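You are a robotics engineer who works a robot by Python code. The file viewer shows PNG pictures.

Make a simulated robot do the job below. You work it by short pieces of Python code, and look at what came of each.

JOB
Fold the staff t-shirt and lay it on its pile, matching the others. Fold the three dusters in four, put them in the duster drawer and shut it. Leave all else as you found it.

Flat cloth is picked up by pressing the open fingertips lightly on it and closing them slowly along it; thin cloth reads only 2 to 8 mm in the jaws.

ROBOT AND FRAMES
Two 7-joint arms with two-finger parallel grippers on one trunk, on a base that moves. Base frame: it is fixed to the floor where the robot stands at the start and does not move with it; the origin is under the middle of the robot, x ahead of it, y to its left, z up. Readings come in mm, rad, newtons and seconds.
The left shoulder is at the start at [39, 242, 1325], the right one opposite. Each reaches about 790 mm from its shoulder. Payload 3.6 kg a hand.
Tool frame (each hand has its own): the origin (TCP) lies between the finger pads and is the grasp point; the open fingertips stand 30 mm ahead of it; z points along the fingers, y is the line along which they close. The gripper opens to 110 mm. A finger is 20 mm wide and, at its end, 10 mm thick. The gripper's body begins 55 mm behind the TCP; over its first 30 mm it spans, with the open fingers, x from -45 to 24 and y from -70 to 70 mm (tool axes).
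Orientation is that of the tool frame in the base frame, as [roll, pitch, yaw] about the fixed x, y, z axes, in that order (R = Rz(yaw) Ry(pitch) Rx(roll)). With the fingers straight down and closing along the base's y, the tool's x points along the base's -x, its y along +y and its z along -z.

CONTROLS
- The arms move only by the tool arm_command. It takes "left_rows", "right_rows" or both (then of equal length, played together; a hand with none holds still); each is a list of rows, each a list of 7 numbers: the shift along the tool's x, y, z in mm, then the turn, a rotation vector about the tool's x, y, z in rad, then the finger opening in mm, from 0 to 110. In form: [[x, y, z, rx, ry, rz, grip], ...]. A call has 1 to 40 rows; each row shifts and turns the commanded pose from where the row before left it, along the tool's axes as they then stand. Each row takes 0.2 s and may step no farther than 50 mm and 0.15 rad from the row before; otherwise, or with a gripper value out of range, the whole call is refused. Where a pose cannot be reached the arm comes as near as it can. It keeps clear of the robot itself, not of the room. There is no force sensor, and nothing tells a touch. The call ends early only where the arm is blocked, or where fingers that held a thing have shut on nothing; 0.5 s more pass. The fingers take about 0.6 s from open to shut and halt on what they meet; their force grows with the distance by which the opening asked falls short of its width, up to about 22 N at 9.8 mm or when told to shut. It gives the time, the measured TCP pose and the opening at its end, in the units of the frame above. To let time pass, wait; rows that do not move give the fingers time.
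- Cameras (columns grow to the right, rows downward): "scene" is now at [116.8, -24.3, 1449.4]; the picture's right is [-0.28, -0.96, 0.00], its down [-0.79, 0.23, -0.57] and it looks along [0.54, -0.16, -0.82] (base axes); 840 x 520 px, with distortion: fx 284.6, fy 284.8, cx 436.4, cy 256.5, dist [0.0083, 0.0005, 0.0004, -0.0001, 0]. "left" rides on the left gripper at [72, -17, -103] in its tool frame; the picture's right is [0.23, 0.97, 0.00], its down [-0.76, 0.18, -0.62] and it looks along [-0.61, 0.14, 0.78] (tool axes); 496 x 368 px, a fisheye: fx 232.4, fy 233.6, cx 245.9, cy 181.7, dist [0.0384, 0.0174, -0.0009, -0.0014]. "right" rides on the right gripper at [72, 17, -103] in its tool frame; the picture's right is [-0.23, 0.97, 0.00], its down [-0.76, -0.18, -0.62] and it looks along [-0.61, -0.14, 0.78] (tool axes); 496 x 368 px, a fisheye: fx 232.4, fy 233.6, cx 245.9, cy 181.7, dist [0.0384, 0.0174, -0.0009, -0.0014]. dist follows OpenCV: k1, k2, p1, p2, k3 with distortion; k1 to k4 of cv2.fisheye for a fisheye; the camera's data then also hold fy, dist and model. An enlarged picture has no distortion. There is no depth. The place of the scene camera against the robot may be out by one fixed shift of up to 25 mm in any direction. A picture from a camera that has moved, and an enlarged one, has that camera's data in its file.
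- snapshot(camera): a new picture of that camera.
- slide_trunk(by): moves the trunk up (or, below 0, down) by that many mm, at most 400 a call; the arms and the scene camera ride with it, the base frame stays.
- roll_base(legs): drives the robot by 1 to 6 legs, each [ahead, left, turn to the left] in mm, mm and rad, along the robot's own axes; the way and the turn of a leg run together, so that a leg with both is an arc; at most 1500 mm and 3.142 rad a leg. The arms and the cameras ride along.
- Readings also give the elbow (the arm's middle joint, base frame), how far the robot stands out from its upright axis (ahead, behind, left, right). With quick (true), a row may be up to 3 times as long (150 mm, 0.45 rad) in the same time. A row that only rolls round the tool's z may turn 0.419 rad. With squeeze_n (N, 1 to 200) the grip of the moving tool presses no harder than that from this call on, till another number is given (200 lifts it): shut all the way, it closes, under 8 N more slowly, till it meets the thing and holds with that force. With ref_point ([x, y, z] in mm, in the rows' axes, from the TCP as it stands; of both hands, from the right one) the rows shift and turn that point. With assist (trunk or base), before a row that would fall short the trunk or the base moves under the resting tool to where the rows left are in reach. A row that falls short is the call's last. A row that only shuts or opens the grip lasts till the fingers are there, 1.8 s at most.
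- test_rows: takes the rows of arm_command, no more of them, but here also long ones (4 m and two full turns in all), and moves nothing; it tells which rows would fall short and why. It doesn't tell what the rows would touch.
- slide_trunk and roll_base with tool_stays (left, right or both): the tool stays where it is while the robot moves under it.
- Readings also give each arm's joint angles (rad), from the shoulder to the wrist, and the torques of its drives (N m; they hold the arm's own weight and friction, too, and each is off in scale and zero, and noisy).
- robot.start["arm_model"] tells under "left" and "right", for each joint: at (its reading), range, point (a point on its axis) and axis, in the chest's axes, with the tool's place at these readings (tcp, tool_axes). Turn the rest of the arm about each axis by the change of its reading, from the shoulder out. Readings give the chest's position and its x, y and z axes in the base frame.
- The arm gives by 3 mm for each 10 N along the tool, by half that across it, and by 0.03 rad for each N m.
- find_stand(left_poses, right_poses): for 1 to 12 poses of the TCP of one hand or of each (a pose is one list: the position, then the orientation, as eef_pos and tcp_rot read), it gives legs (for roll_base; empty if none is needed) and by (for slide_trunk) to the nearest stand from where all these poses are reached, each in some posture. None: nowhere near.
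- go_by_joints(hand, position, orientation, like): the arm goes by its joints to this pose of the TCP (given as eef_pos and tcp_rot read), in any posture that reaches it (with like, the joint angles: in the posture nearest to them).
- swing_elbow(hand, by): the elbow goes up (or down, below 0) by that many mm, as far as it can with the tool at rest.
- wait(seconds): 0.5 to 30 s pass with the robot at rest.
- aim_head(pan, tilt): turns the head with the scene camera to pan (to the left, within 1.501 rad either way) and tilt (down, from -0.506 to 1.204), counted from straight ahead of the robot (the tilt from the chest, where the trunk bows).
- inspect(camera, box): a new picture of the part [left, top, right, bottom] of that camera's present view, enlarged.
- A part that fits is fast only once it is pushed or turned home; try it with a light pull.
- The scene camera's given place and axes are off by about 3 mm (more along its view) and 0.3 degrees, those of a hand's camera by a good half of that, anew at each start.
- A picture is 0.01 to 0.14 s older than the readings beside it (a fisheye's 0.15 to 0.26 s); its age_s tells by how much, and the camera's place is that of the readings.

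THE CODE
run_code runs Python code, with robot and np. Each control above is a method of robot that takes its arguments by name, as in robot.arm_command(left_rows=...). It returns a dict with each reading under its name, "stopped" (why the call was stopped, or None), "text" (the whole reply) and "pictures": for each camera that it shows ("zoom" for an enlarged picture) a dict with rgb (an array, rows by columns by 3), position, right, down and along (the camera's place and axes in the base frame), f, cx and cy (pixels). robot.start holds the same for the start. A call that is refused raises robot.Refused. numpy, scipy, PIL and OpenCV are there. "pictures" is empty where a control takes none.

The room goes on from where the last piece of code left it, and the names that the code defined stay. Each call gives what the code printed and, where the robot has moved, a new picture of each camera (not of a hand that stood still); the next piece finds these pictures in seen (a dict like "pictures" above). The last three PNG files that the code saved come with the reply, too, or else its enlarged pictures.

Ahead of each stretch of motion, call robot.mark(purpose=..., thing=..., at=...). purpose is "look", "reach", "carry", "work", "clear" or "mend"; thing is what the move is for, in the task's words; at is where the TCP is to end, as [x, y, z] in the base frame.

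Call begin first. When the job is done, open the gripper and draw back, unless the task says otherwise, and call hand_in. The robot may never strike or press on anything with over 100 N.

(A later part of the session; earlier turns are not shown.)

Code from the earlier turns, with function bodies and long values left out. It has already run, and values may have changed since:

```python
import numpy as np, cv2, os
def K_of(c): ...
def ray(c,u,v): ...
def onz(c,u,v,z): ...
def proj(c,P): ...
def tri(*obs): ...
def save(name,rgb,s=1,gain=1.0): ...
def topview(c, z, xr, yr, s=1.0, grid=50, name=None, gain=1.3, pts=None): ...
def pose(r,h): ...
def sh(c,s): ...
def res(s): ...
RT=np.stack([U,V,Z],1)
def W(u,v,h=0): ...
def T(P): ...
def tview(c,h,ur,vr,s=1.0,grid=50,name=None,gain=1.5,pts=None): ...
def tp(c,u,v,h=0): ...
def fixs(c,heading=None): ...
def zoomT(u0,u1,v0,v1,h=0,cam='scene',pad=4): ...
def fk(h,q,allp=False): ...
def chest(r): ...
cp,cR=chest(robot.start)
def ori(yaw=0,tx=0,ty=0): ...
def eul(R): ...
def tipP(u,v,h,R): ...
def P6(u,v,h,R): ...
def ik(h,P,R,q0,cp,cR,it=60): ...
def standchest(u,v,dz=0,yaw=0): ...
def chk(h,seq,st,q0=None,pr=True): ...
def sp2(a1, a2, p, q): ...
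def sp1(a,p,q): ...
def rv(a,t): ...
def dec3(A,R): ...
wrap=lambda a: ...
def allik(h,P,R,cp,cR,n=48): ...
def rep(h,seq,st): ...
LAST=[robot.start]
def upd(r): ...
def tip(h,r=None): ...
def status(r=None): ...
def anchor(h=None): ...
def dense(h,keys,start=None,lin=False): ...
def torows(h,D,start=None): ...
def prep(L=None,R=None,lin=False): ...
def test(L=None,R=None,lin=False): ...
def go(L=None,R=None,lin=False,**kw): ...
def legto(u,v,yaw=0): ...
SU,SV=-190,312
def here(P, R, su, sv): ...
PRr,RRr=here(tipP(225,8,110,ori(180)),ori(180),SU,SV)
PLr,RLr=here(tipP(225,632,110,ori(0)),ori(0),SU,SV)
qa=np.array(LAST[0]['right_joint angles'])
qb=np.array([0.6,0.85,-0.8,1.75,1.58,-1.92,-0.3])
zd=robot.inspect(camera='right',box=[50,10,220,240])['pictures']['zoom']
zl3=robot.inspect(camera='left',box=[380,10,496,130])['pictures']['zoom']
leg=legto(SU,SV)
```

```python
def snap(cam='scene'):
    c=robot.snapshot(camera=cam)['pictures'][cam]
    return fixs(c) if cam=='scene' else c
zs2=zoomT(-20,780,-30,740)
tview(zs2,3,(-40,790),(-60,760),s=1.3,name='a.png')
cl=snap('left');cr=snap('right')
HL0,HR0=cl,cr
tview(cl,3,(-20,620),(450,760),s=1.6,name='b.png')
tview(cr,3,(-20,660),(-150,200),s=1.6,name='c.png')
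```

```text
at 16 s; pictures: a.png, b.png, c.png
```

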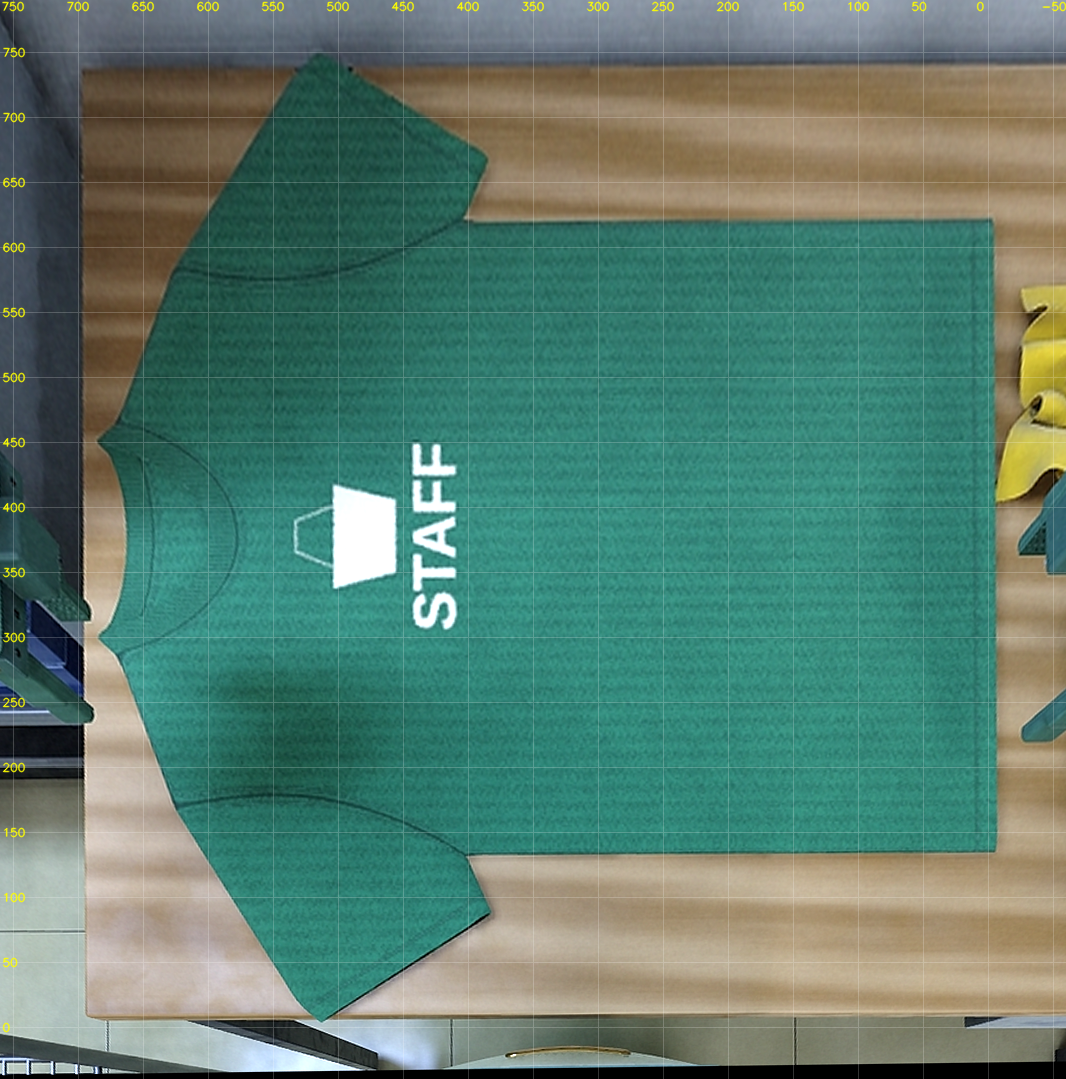

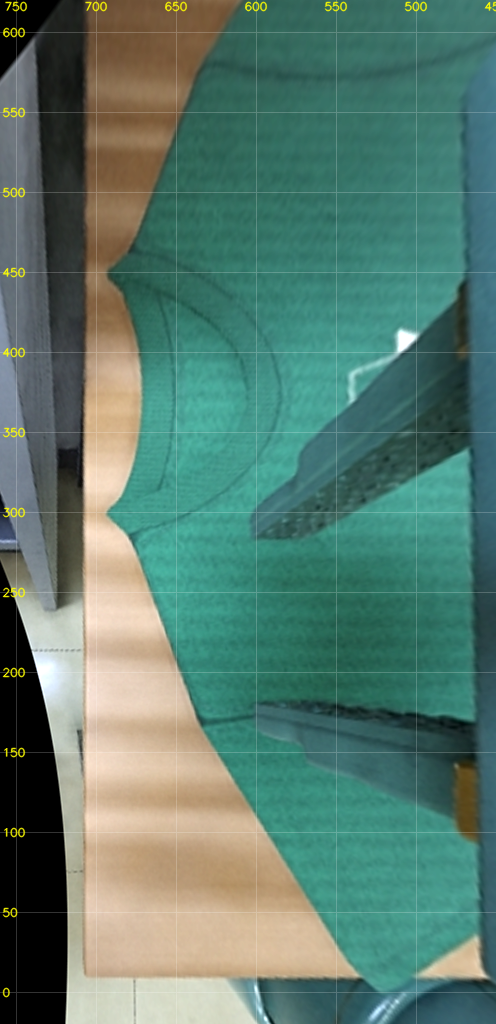

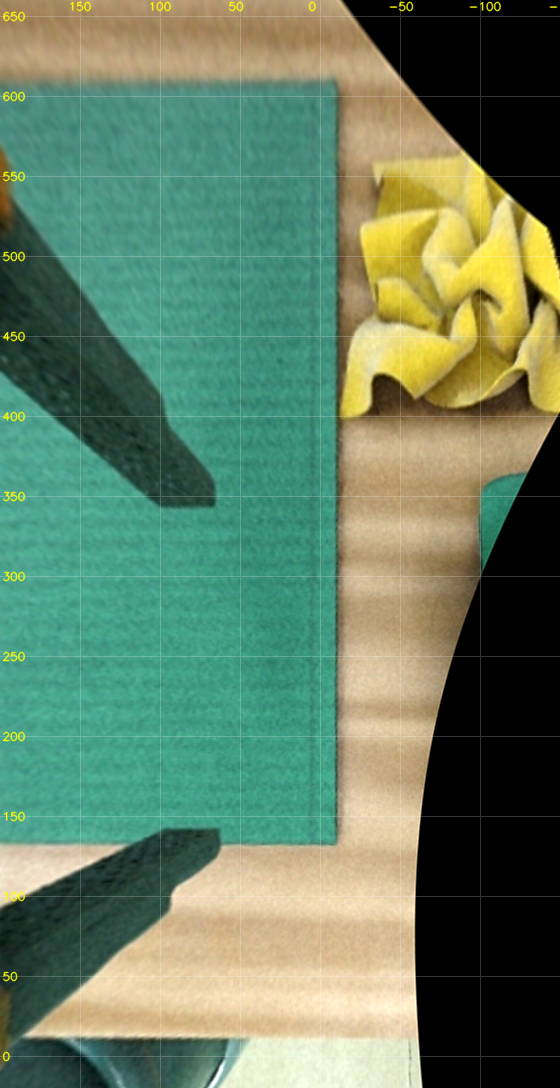

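```python
go(L=[(4,(243,644,40),ori(0),50),(2,(243,644,14),None,None)],R=[(4,(242,5,40),ori(180),50),(2,(242,5,14),None,None)])
HL1=snap('left');HR1=snap('right')
def hsweep(c1,c2,ur,vr,hs=np.arange(-10,14,1.0),s=2):
    out=[]
    for h in hs:
        a=tview(c1,h,ur,vr,s=s,grid=0,gain=1).astype(np.float32);b=tview(c2,h,ur,vr,s=s,grid=0,gain=1).astype(np.float32)
        a=cv2.GaussianBlur(a,(0,0),1.5);b=cv2.GaussianBlur(b,(0,0),1.5)
        fa=(a[...,0]-a[...,1])/(a.sum(2)+1);fb=(b[...,0]-b[...,1])/(b.sum(2)+1)
        out.append(np.corrcoef(fa.ravel(),fb.ravel())[0,1])
    i=int(np.argmax(out));return hs[i],round(out[i],3)
print('left',hsweep(HL0,HL1,(280,340),(660,700)),hsweep(HL0,HL1,(100,190),(590,660)))
print('right',hsweep(HR0,HR1,(110,160),(-25,20)))
tview(HL1,0,(100,400),(560,720),s=2.5,name='b.png');tview(HR1,0,(100,400),(-60,100),s=2.5,name='c.png')
```

```text
t 17.4 stopped None base [-193.  323.] 0.9 out [500.0, 300.0, 500.0, 510.0] chest [375.3, 310.7, 1325.3]
  left tip [242.7 643.4  13.3] z [-0.01 -0.01 -1.  ] yaw 0 w 49.2 q [ 0.61  0.71 -0.9   1.38  1.37 -1.6  -0.62] el [-12. 753. 318.]
  right tip [241.5   4.8  13.9] z [-0.  0. -1.] yaw -180 w 50.2 q [ 0.55  0.73 -0.85  1.42  1.36 -1.62 -0.59] el [ -13. -108.  315.]
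  err left [-0.2 -0.4 -0.7] tq [12.73, 6.74, 3.83, 3.66, -0.18, 0.18, 0.03]
  err right [-0.4 -0.2 -0.1] tq [7.64, 8.51, 4.45, 5.42, -0.16, 0.03, 0.06]
left (np.float64(-6.0), np.float64(0.997)) (np.float64(-6.0), np.float64(0.99))
right (np.float64(-1.0), np.float64(0.996))
at 17 s; pictures: scene, right, left, b.png, c.png
```

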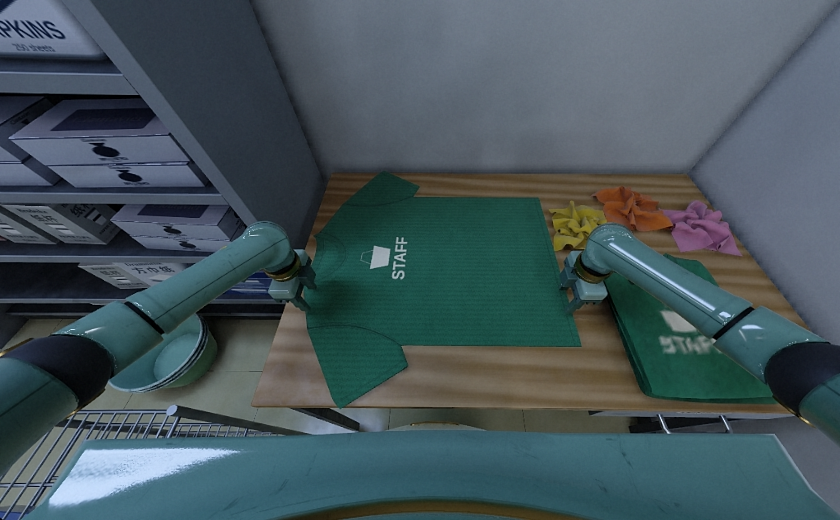

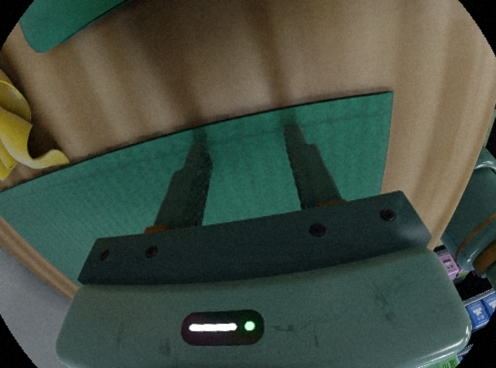

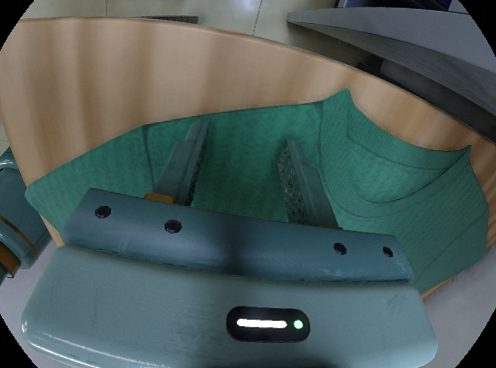

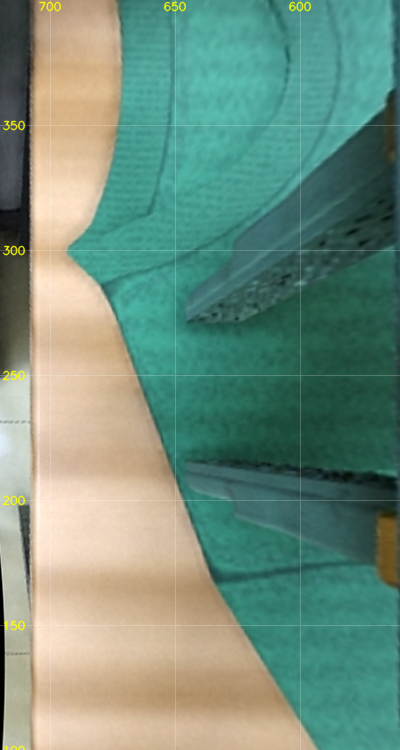

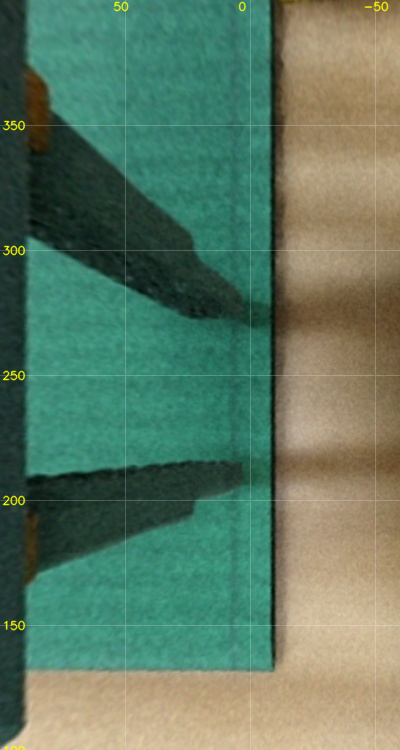

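```python
def force(h,r,r0):
    q=np.array(r[h+'_joint angles']);p,Rt,pts,axs=fk(h,q,True);cp,cR=chest(r)
    J=np.array([np.cross(a,p-pt)/1000 for a,pt in zip(axs,pts)])
    dt=np.array(r[h+'_joint torques'])-np.array(r0[h+'_joint torques'])
    w=np.array([1,1,1,1,3,3,3.0])
    F=np.linalg.lstsq(J*w[:,None],-dt*w,rcond=None)[0]
    return (RT.T@cR@F).round(1)
r0=LAST[0]
r=go(L=[(2,(243,638,-2),None,None),(1,(243,638,-7),None,None)],R=[(2,(242,5,1),None,None),(1,(242,5,-4),None,None)])
for h in('left','right'):print(h,force(h,r,r0))
def hz(h,name,box=None,s=1.8,g=1.5):
    z=robot.inspect(camera=h,box=box or [150,60,350,230])['pictures']['zoom'];save(name,z['rgb'],s,g);return z
hz('left','b.png');hz('right','c.png');
```

```text
t 18.2 stopped None base [-193.  323.] 0.9 out [500.0, 300.0, 490.0, 500.0] chest [373.5, 310.1, 1325.7]
  left tip [244.1 638.4  -0.8] z [ 0. -0. -1.] yaw 0 w 49.0 q [ 0.6   0.67 -0.91  1.32  1.33 -1.56 -0.65] el [ -9. 742. 311.]
  right tip [242.    4.5  -2.1] z [-0.  0. -1.] yaw -180 w 50.2 q [ 0.55  0.7  -0.85  1.36  1.32 -1.57 -0.64] el [ -11. -100.  310.]
  err left [1.1 0.6 6.2] tq [7.4, 4.0, 1.64, 0.84, -0.15, 0.29, 0.0]
  err right [ 0.1 -0.7  1.9] tq [6.96, 8.03, 3.36, 4.4, -0.05, -0.05, 0.05]
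left [-1.9  1.3 15.4]
right [ 0.2 -0.1  2.8]
at 18 s; pictures: scene, right, left, b.png, c.png
```

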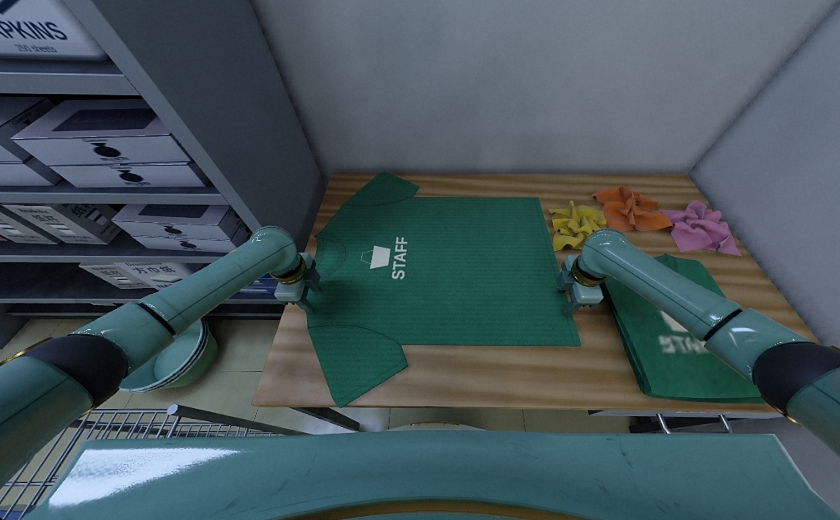

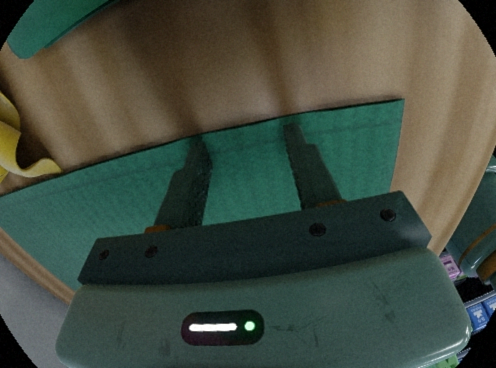

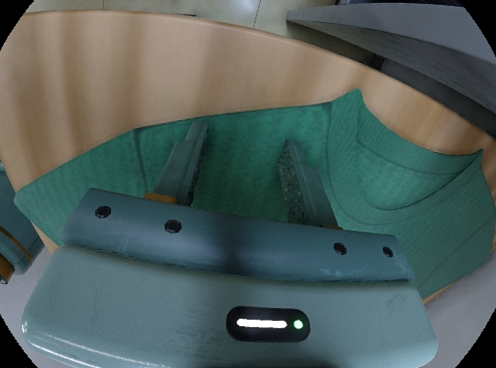

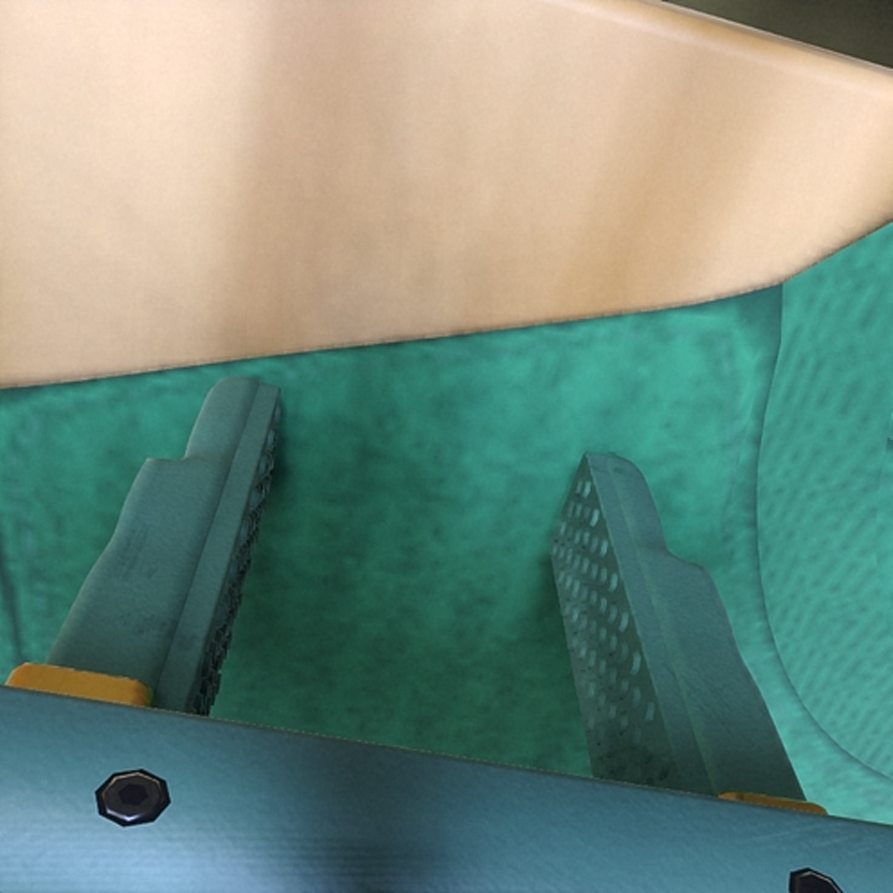

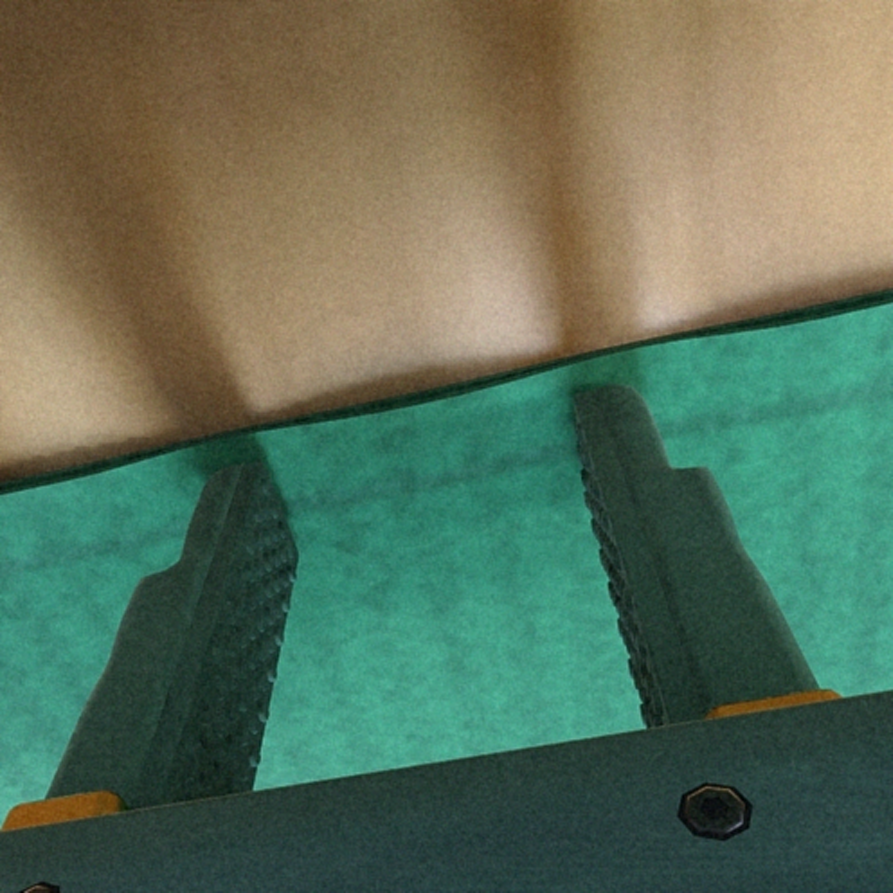

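```python
r=go(L=[(1,(243,638,-3.3),None,44),(1,None,None,37)],R=[(1,(242,5,-4.5),None,44),(1,None,None,37)])
for h in('left','right'):print(h,force(h,r,r0))
hz('left','b.png');hz('right','c.png');
```

```text
t 19.1 stopped None base [-193.  323.] 0.9 out [500.0, 300.0, 490.0, 500.0] chest [374.3, 310.2, 1325.4]
  left tip [244.3 638.1  -0.6] z [ 0.  0. -1.] yaw 0 w 36.8 q [ 0.6   0.67 -0.91  1.33  1.33 -1.56 -0.64] el [-10. 743. 311.]
  right tip [242.2   4.9  -2.4] z [-0. -0. -1.] yaw -180 w 35.2 q [ 0.55  0.7  -0.86  1.36  1.32 -1.57 -0.64] el [ -11. -101.  309.]
  err left [1.2 0.1 2.7] tq [9.21, 5.77, 2.32, 2.1, -0.16, 0.16, 0.02]
  err right [ 0.2 -0.1  2.1] tq [6.01, 7.38, 3.06, 3.72, -0.08, 0.09, 0.03]
left [-0.2  0.3  8.7]
right [-1.  -0.5  6.7]
at 19 s; pictures: scene, right, left, b.png, c.png
```

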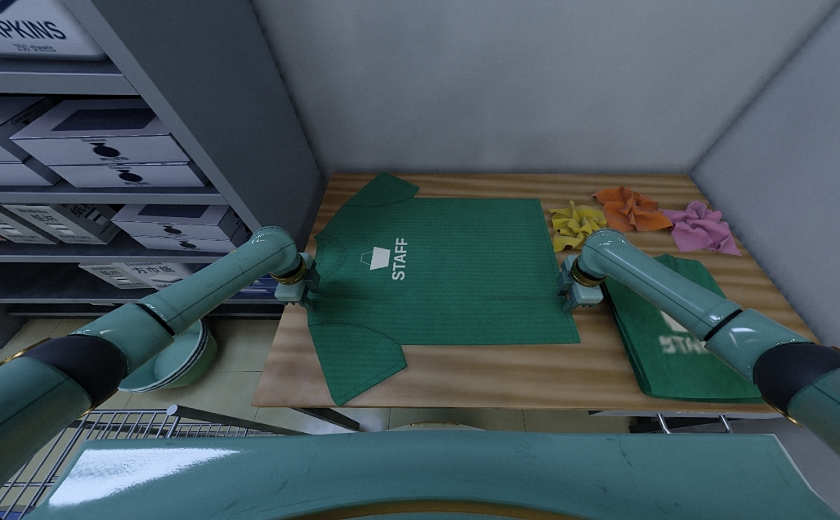

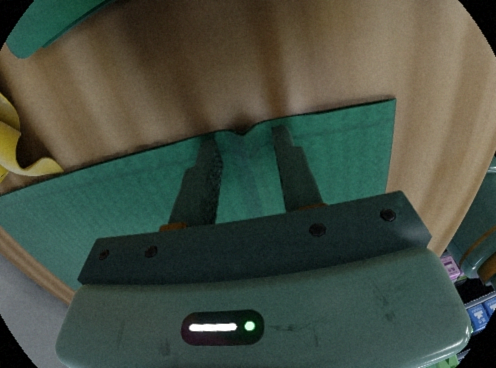

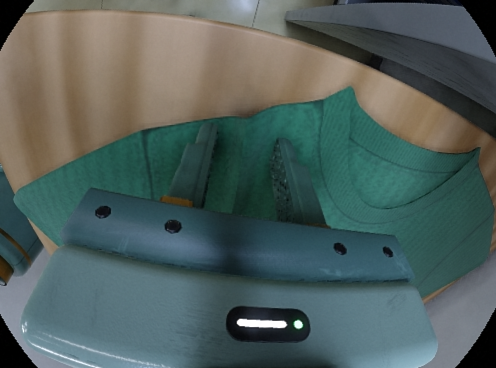

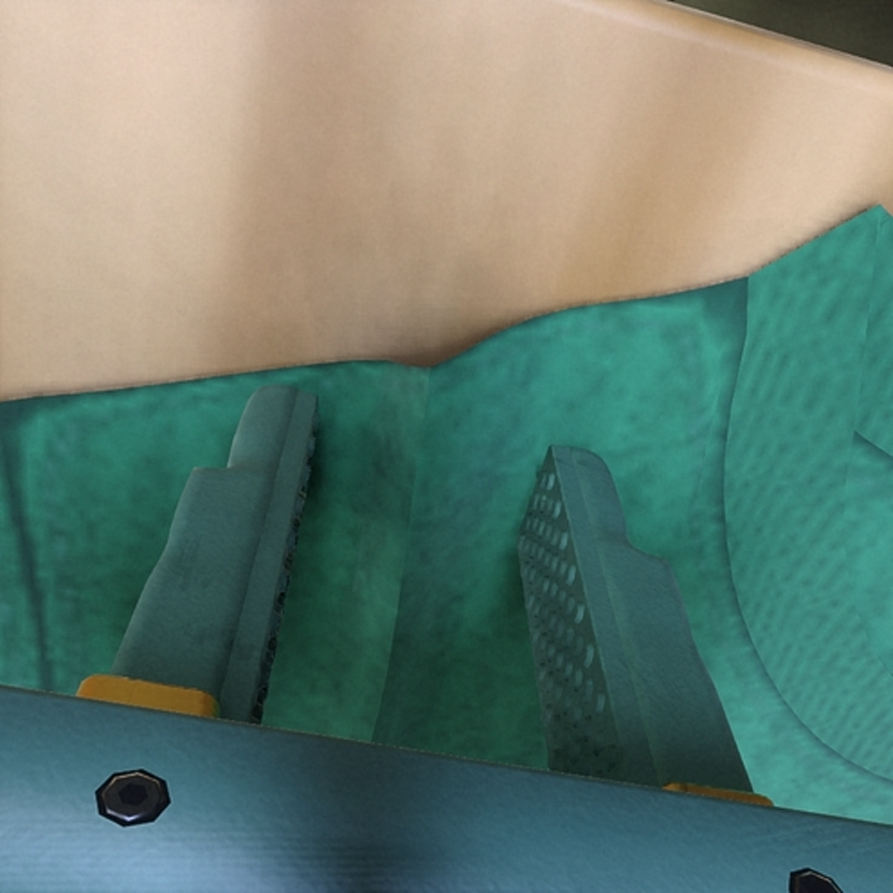

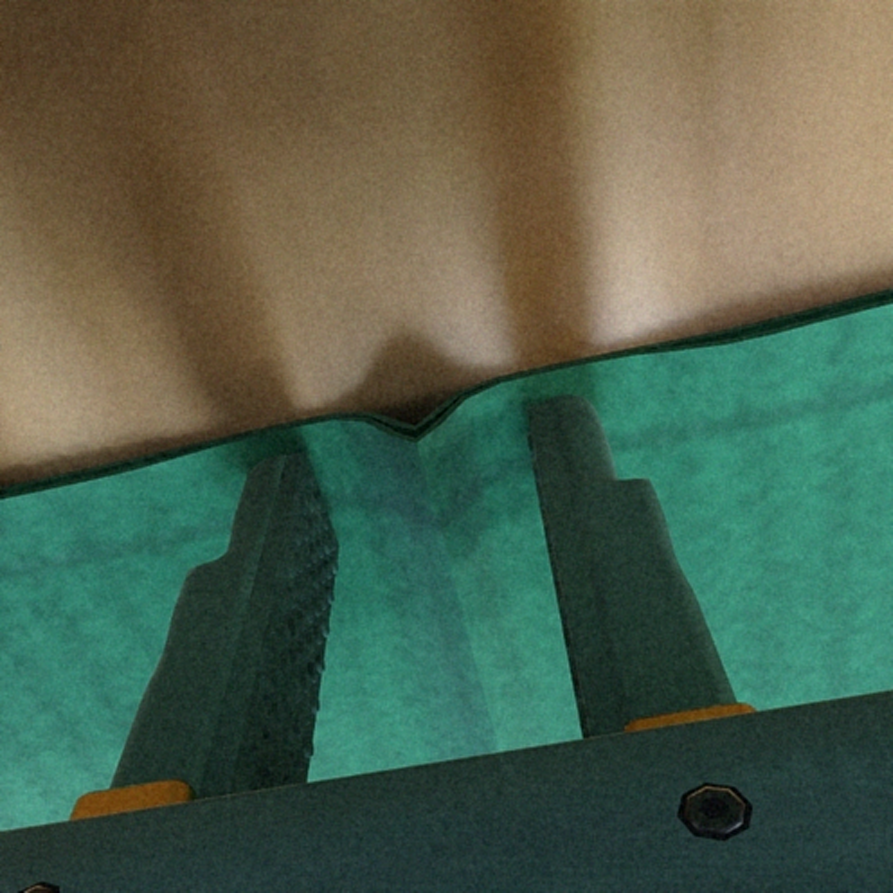

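```python
k=[(3,None,None,12),(1,None,None,0),(1,None,None,0)]
r=go(L=k,R=k)
hz('left','b.png');hz('right','c.png');
```

```text
t 25.7 stopped None base [-193.  323.] 0.9 out [500.0, 300.0, 500.0, 500.0] chest [374.4, 310.2, 1325.4]
  left tip [244.5 637.6  -0.6] z [ 0. -0. -1.] yaw 0 w 5.2 q [ 0.6   0.67 -0.91  1.34  1.32 -1.56 -0.64] el [-10. 743. 311.]
  right tip [242.4   5.1  -2.3] z [ 0. -0. -1.] yaw 180 w 5.6 q [ 0.55  0.7  -0.86  1.36  1.31 -1.57 -0.63] el [ -11. -101.  309.]
  err left [ 1.3 -0.3  2.7] tq [9.24, 5.76, 2.37, 2.07, -0.09, 0.11, 0.0]
  err right [0.3 0.1 2.2] tq [6.3, 7.05, 3.24, 3.59, -0.04, 0.02, 0.03]
at 26 s; pictures: scene, right, left, b.png, c.png
```

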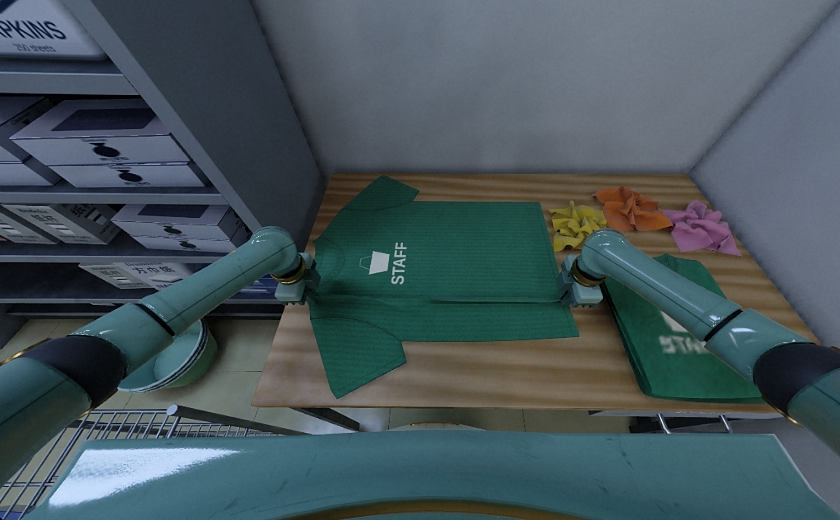

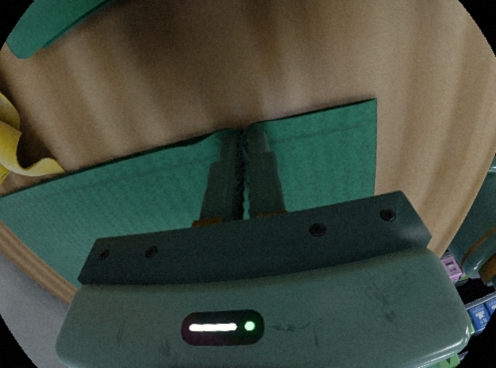

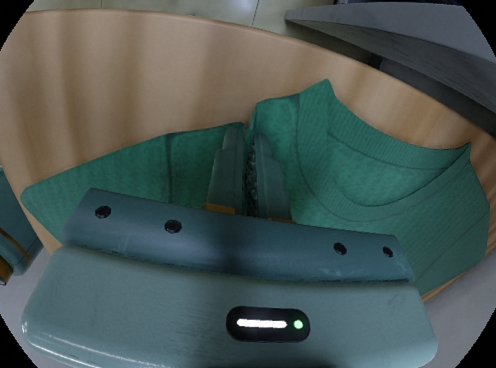

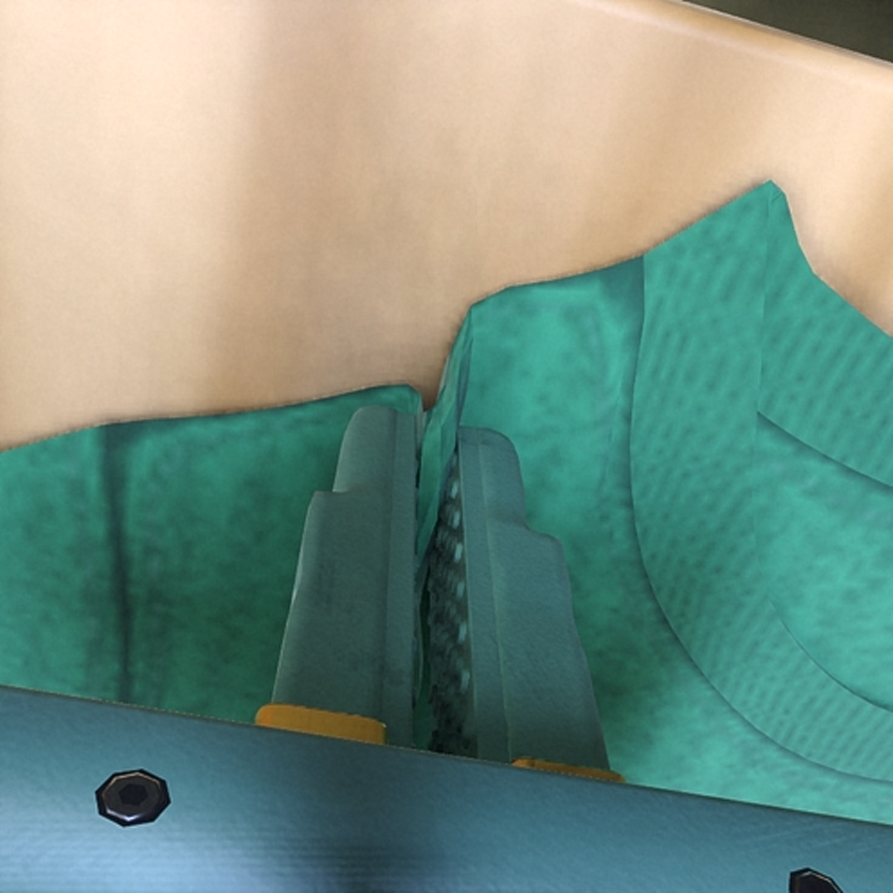

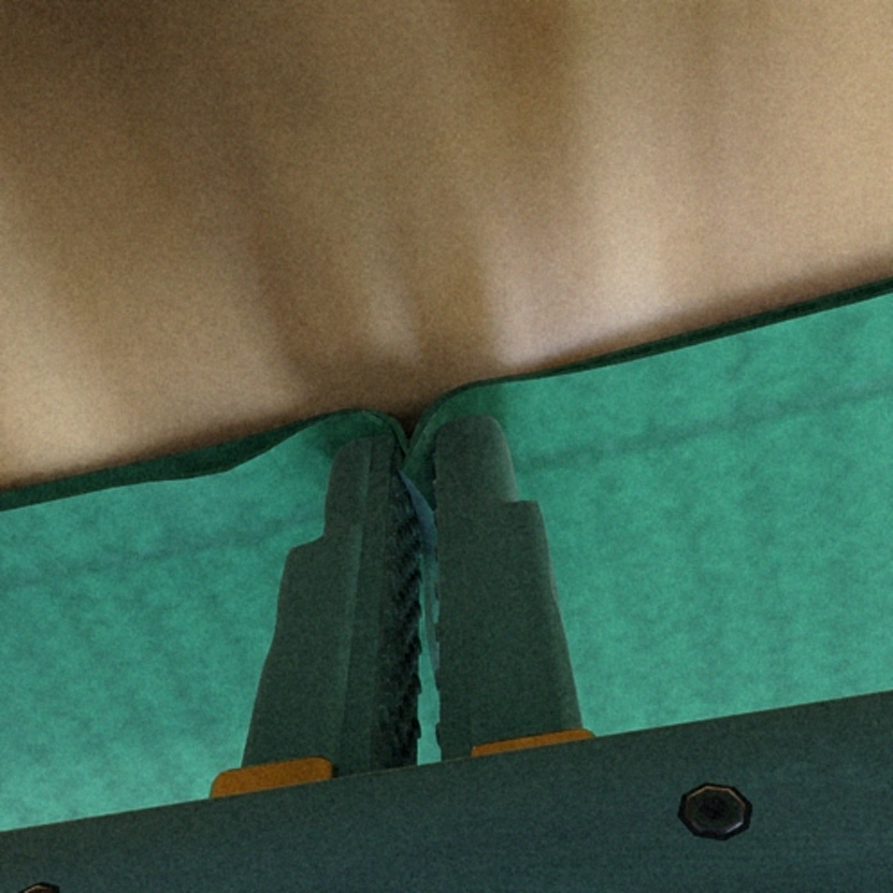

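```python
robot.mark(purpose='work',thing='staff t-shirt',at=[float(x) for x in tipP(70,640,8,ori(0,30))])
r=go(L=[(3,(250,640,50),None,None),(4,(280,641,170),None,None),(4,(335,641,255),None,None)],R=[(3,(249,3,50),None,None),(4,(279,1,170),None,None),(4,(334,1,255),None,None)])
z=robot.inspect(camera='scene',box=[230,130,650,420])['pictures']['zoom'];save('a.png',z['rgb'],1.5,1.6)
```

```text
t 28.4 stopped None base [-193.  323.] 0.9 out [590.0, 300.0, 500.0, 520.0] chest [375.7, 310.6, 1324.2]
  left tip [335.4 641.  254.2] z [ 0.  0. -1.] yaw 0 w 5.0 q [ 1.16  0.71 -0.94  1.38  1.96 -2.24 -0.26] el [ 74. 754. 424.]
  right tip [334.8   1.6 254.6] z [-0. -0. -1.] yaw -180 w 5.4 q [ 1.11  0.75 -0.88  1.42  1.98 -2.28 -0.24] el [  75. -111.  418.]
  err left [ 0.4 -0.  -0.8] tq [16.87, 3.83, 4.63, 2.67, -0.28, 0.11, 0.03]
  err right [ 0.9  0.6 -0.4] tq [10.58, 5.88, 5.5, 3.68, -0.32, -0.06, 0.02]
at 29 s; pictures: scene, right, left, a.png
```

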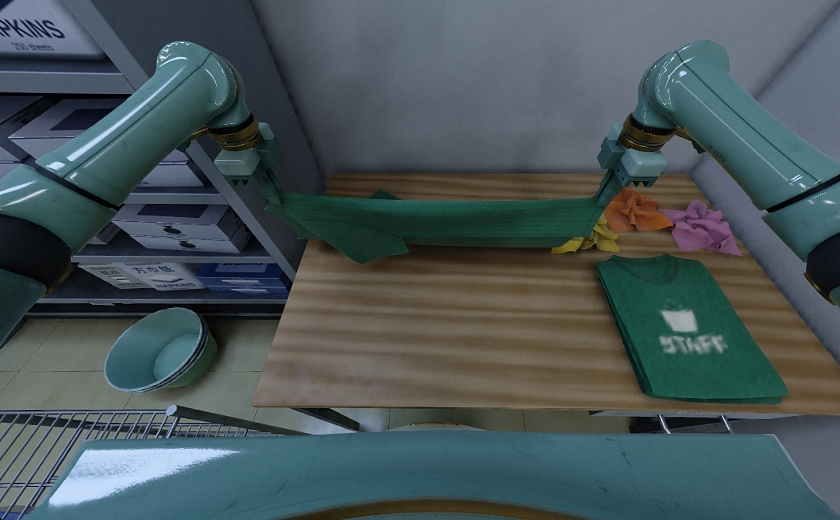

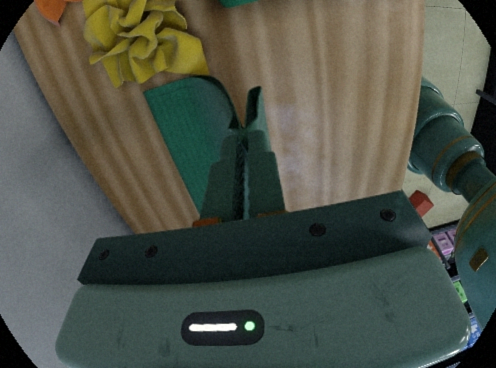

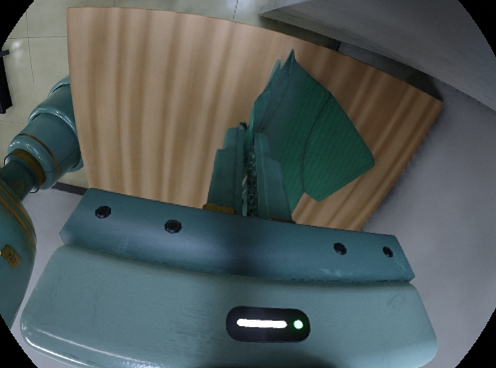

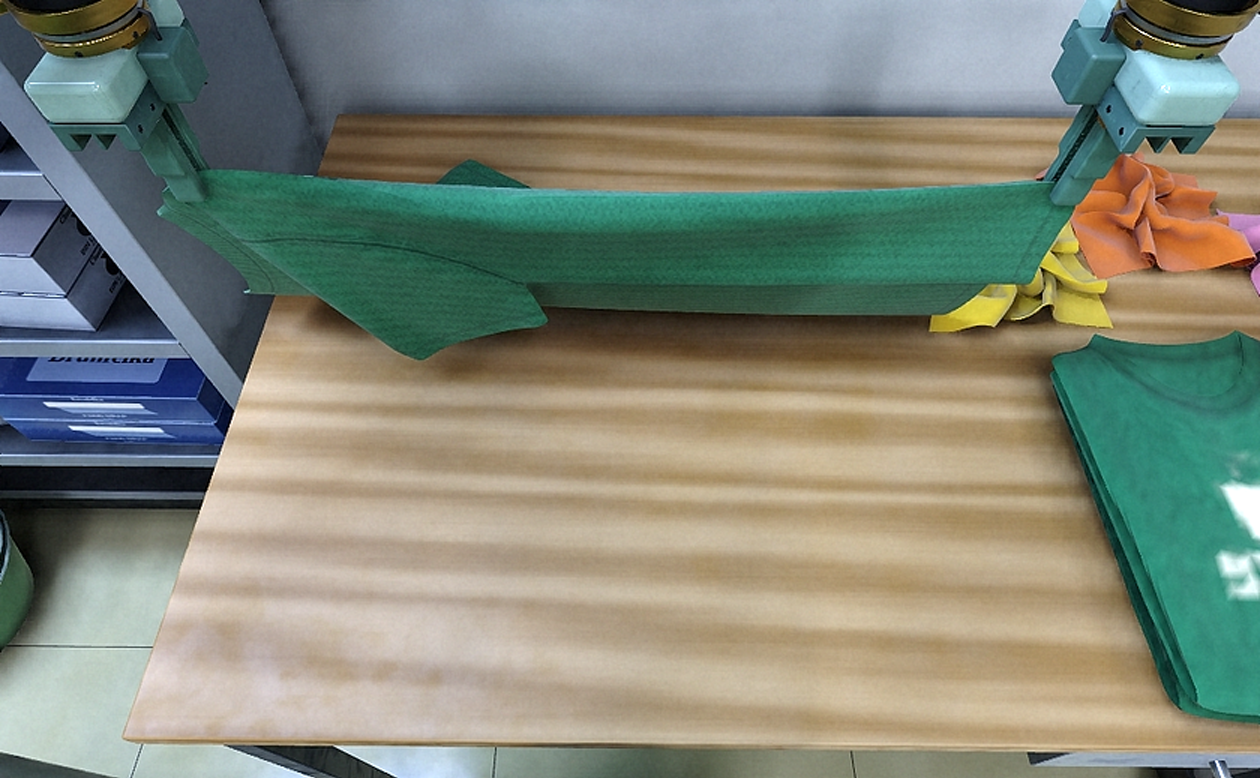

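```python
def onu(c,px,py,u):
    o,d=ray(c,px,py);o=T(o);d=d@RT;return (o+d*(u-o[0])/d[0]).round()
zf_=fixs(z)
print('sleeve tip',onu(zf_,422/1.5,359/1.5,325),onu(zf_,422/1.5,359/1.5,335),'ridge',onu(zf_,620/1.5,190/1.5,335))
def lay(v,y,vs=0): return [(2,(305,v,228),ori(y,3),None),(5,(195,v,122),ori(y,15),None),(4,(115,v,42),ori(y,27),None),(3,(72,v,12),ori(y,32),None)]
test(L=lay(641,0),R=lay(1,180))
r=go(L=lay(641,0),R=lay(1,180))
zs=zoomT(-20,640,-40,720);tview(zs,3,(-40,660),(-80,760),s=1.3,name='a.png')
```

```text
sleeve tip [325. 511.  46.] [335. 515.  31.] ridge [335. 324. 253.]
14 rows: every row is in reach
t 33.8 stopped None base [-193.  323.] 0.9 out [280.0, 300.0, 590.0, 590.0] chest [375.4, 310.4, 1325.4]
  left tip [ 71.6 640.3  11.8] z [ 0.53 -0.   -0.85] yaw 0 w 5.0 q [-0.22  1.11 -0.85  2.1   0.06 -0.98  0.08] el [-184.  833.  364.]
  right tip [71.9  1.2 11.6] z [ 0.53  0.   -0.85] yaw 180 w 5.2 q [-0.32  1.1  -0.75  2.1   0.04 -0.96  0.08] el [-184. -188.  367.]
  err left [-0.4 -0.6 -0.2] tq [1.68, 11.15, 2.29, 4.34, -0.4, 0.02, 0.0]
  err right [-0.2  0.2 -0.4] tq [1.49, 11.02, 2.5, 5.9, -0.37, -0.25, -0.02]
at 34 s; pictures: scene, right, left, a.png
```

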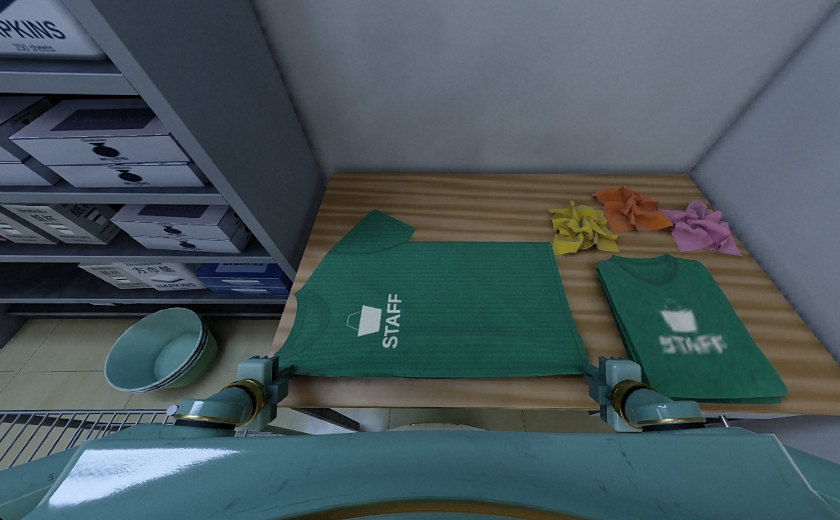

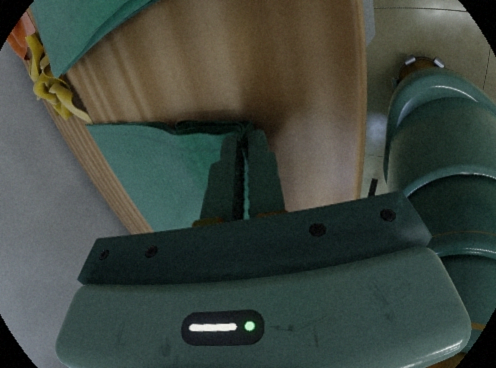

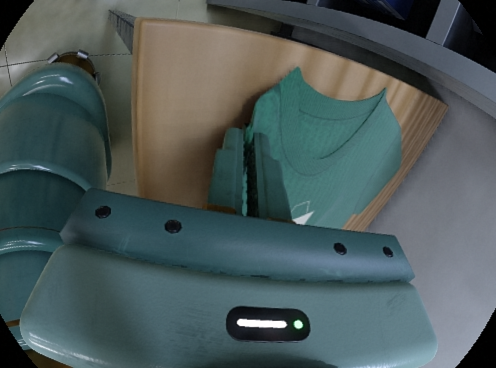

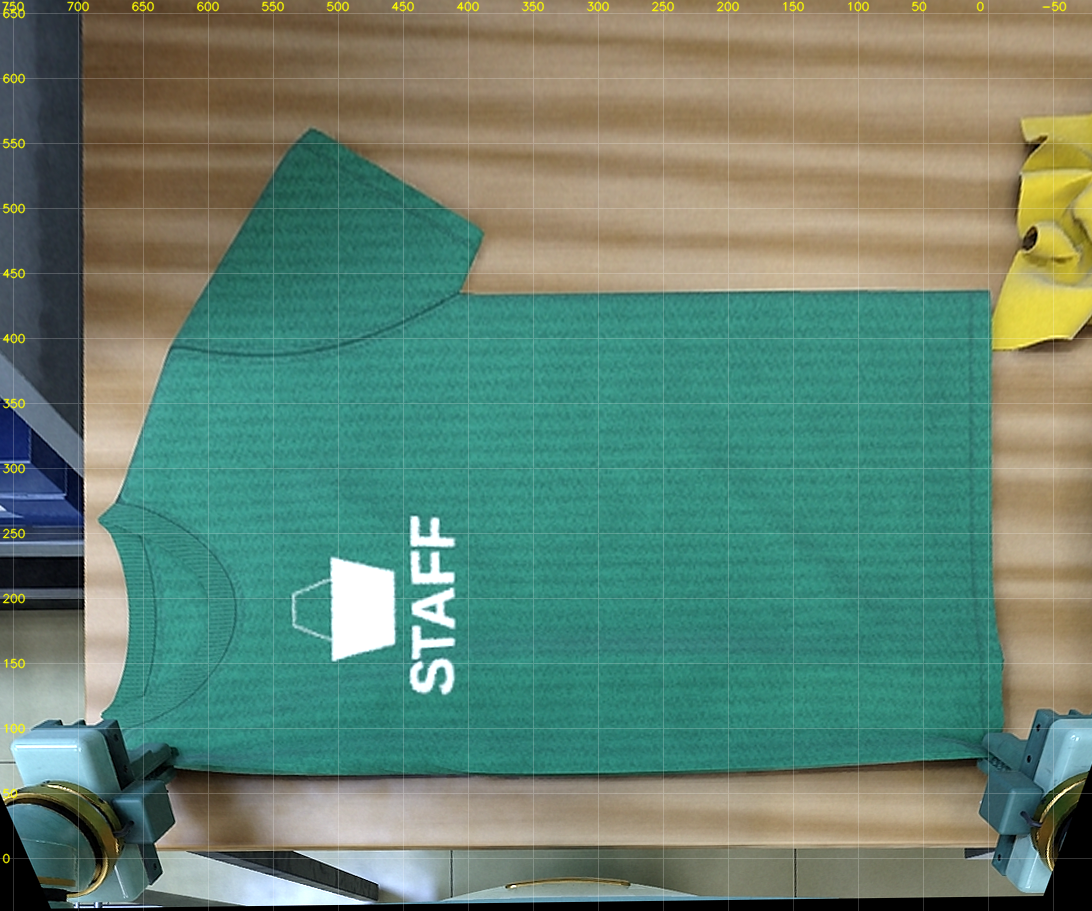

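```python
robot.mark(purpose='clear',thing='staff t-shirt',at=[float(x) for x in tipP(50,640,48,ori(0,30))])
def rel(v,y): return [(2,(69,v,16),None,24),(1,(63,v,25),None,27),(2,(52,v,50),ori(y,28),32)]
r=go(L=rel(641,0),R=rel(1,180))
robot.mark(purpose='reach',thing='staff t-shirt',at=[float(x) for x in tipP(318,640,0,ori(0))])
def nx(v,y): return [(3,(130,v,85),ori(y,17),42),(4,(280,v,70),ori(y,3),50),(2,(316,v,35),ori(y),50)]
r=go(L=nx(638,0),R=nx(6,180))
zs=zoomT(-20,640,-40,720);tview(zs,3,(-40,660),(-80,760),s=1.3,name='a.png')
tview(snap('left'),0,(0,480),(540,720),s=2,name='b.png');tview(snap('right'),0,(0,480),(-60,120),s=2,name='c.png')
```

```text
t 35.5 stopped None base [-193.  323.] 0.9 out [270.0, 300.0, 600.0, 600.0] chest [375.2, 310.5, 1325.4]
  left tip [ 52.1 640.8  50.2] z [ 0.47 -0.   -0.88] yaw 0 w 31.8 q [-0.24  1.23 -0.82  2.27  0.21 -1.09  0.1 ] el [-178.  852.  398.]
  right tip [52.   1.4 50.5] z [ 0.47 -0.   -0.88] yaw 180 w 32.2 q [-0.37  1.23 -0.71  2.28  0.19 -1.08  0.11] el [-175. -206.  403.]
  err left [-0.  -0.1  0.1] tq [1.58, 11.39, 2.38, 4.75, -0.52, 0.1, 0.05]
  err right [-0.   0.4  0.5] tq [1.4, 11.49, 2.54, 6.64, -0.35, 0.06, 0.03]
t 37.8 stopped None base [-193.  323.] 0.9 out [570.0, 300.0, 450.0, 460.0] chest [374.6, 310.6, 1325.4]
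  left tip [315.2 637.4  35.5] z [-0. -0. -1.] yaw 0 w 49.8 q [ 0.79  0.52 -0.86  1.05  1.38 -1.66 -0.75] el [ 44. 705. 327.]
  right tip [316.1   7.   35.6] z [-0.  0. -1.] yaw 180 w 50.2 q [ 0.74  0.56 -0.8   1.09  1.36 -1.68 -0.74] el [ 44. -62. 323.]
  err left [-0.7 -0.6  0.5] tq [15.6, 4.83, 3.17, 3.91, -0.16, 0.19, 0.06]
  err right [0.1 0.9 0.6] tq [9.6, 6.21, 4.02, 5.63, -0.16, 0.1, 0.05]
at 38 s; pictures: scene, right, left, a.png, b.png, c.png
```

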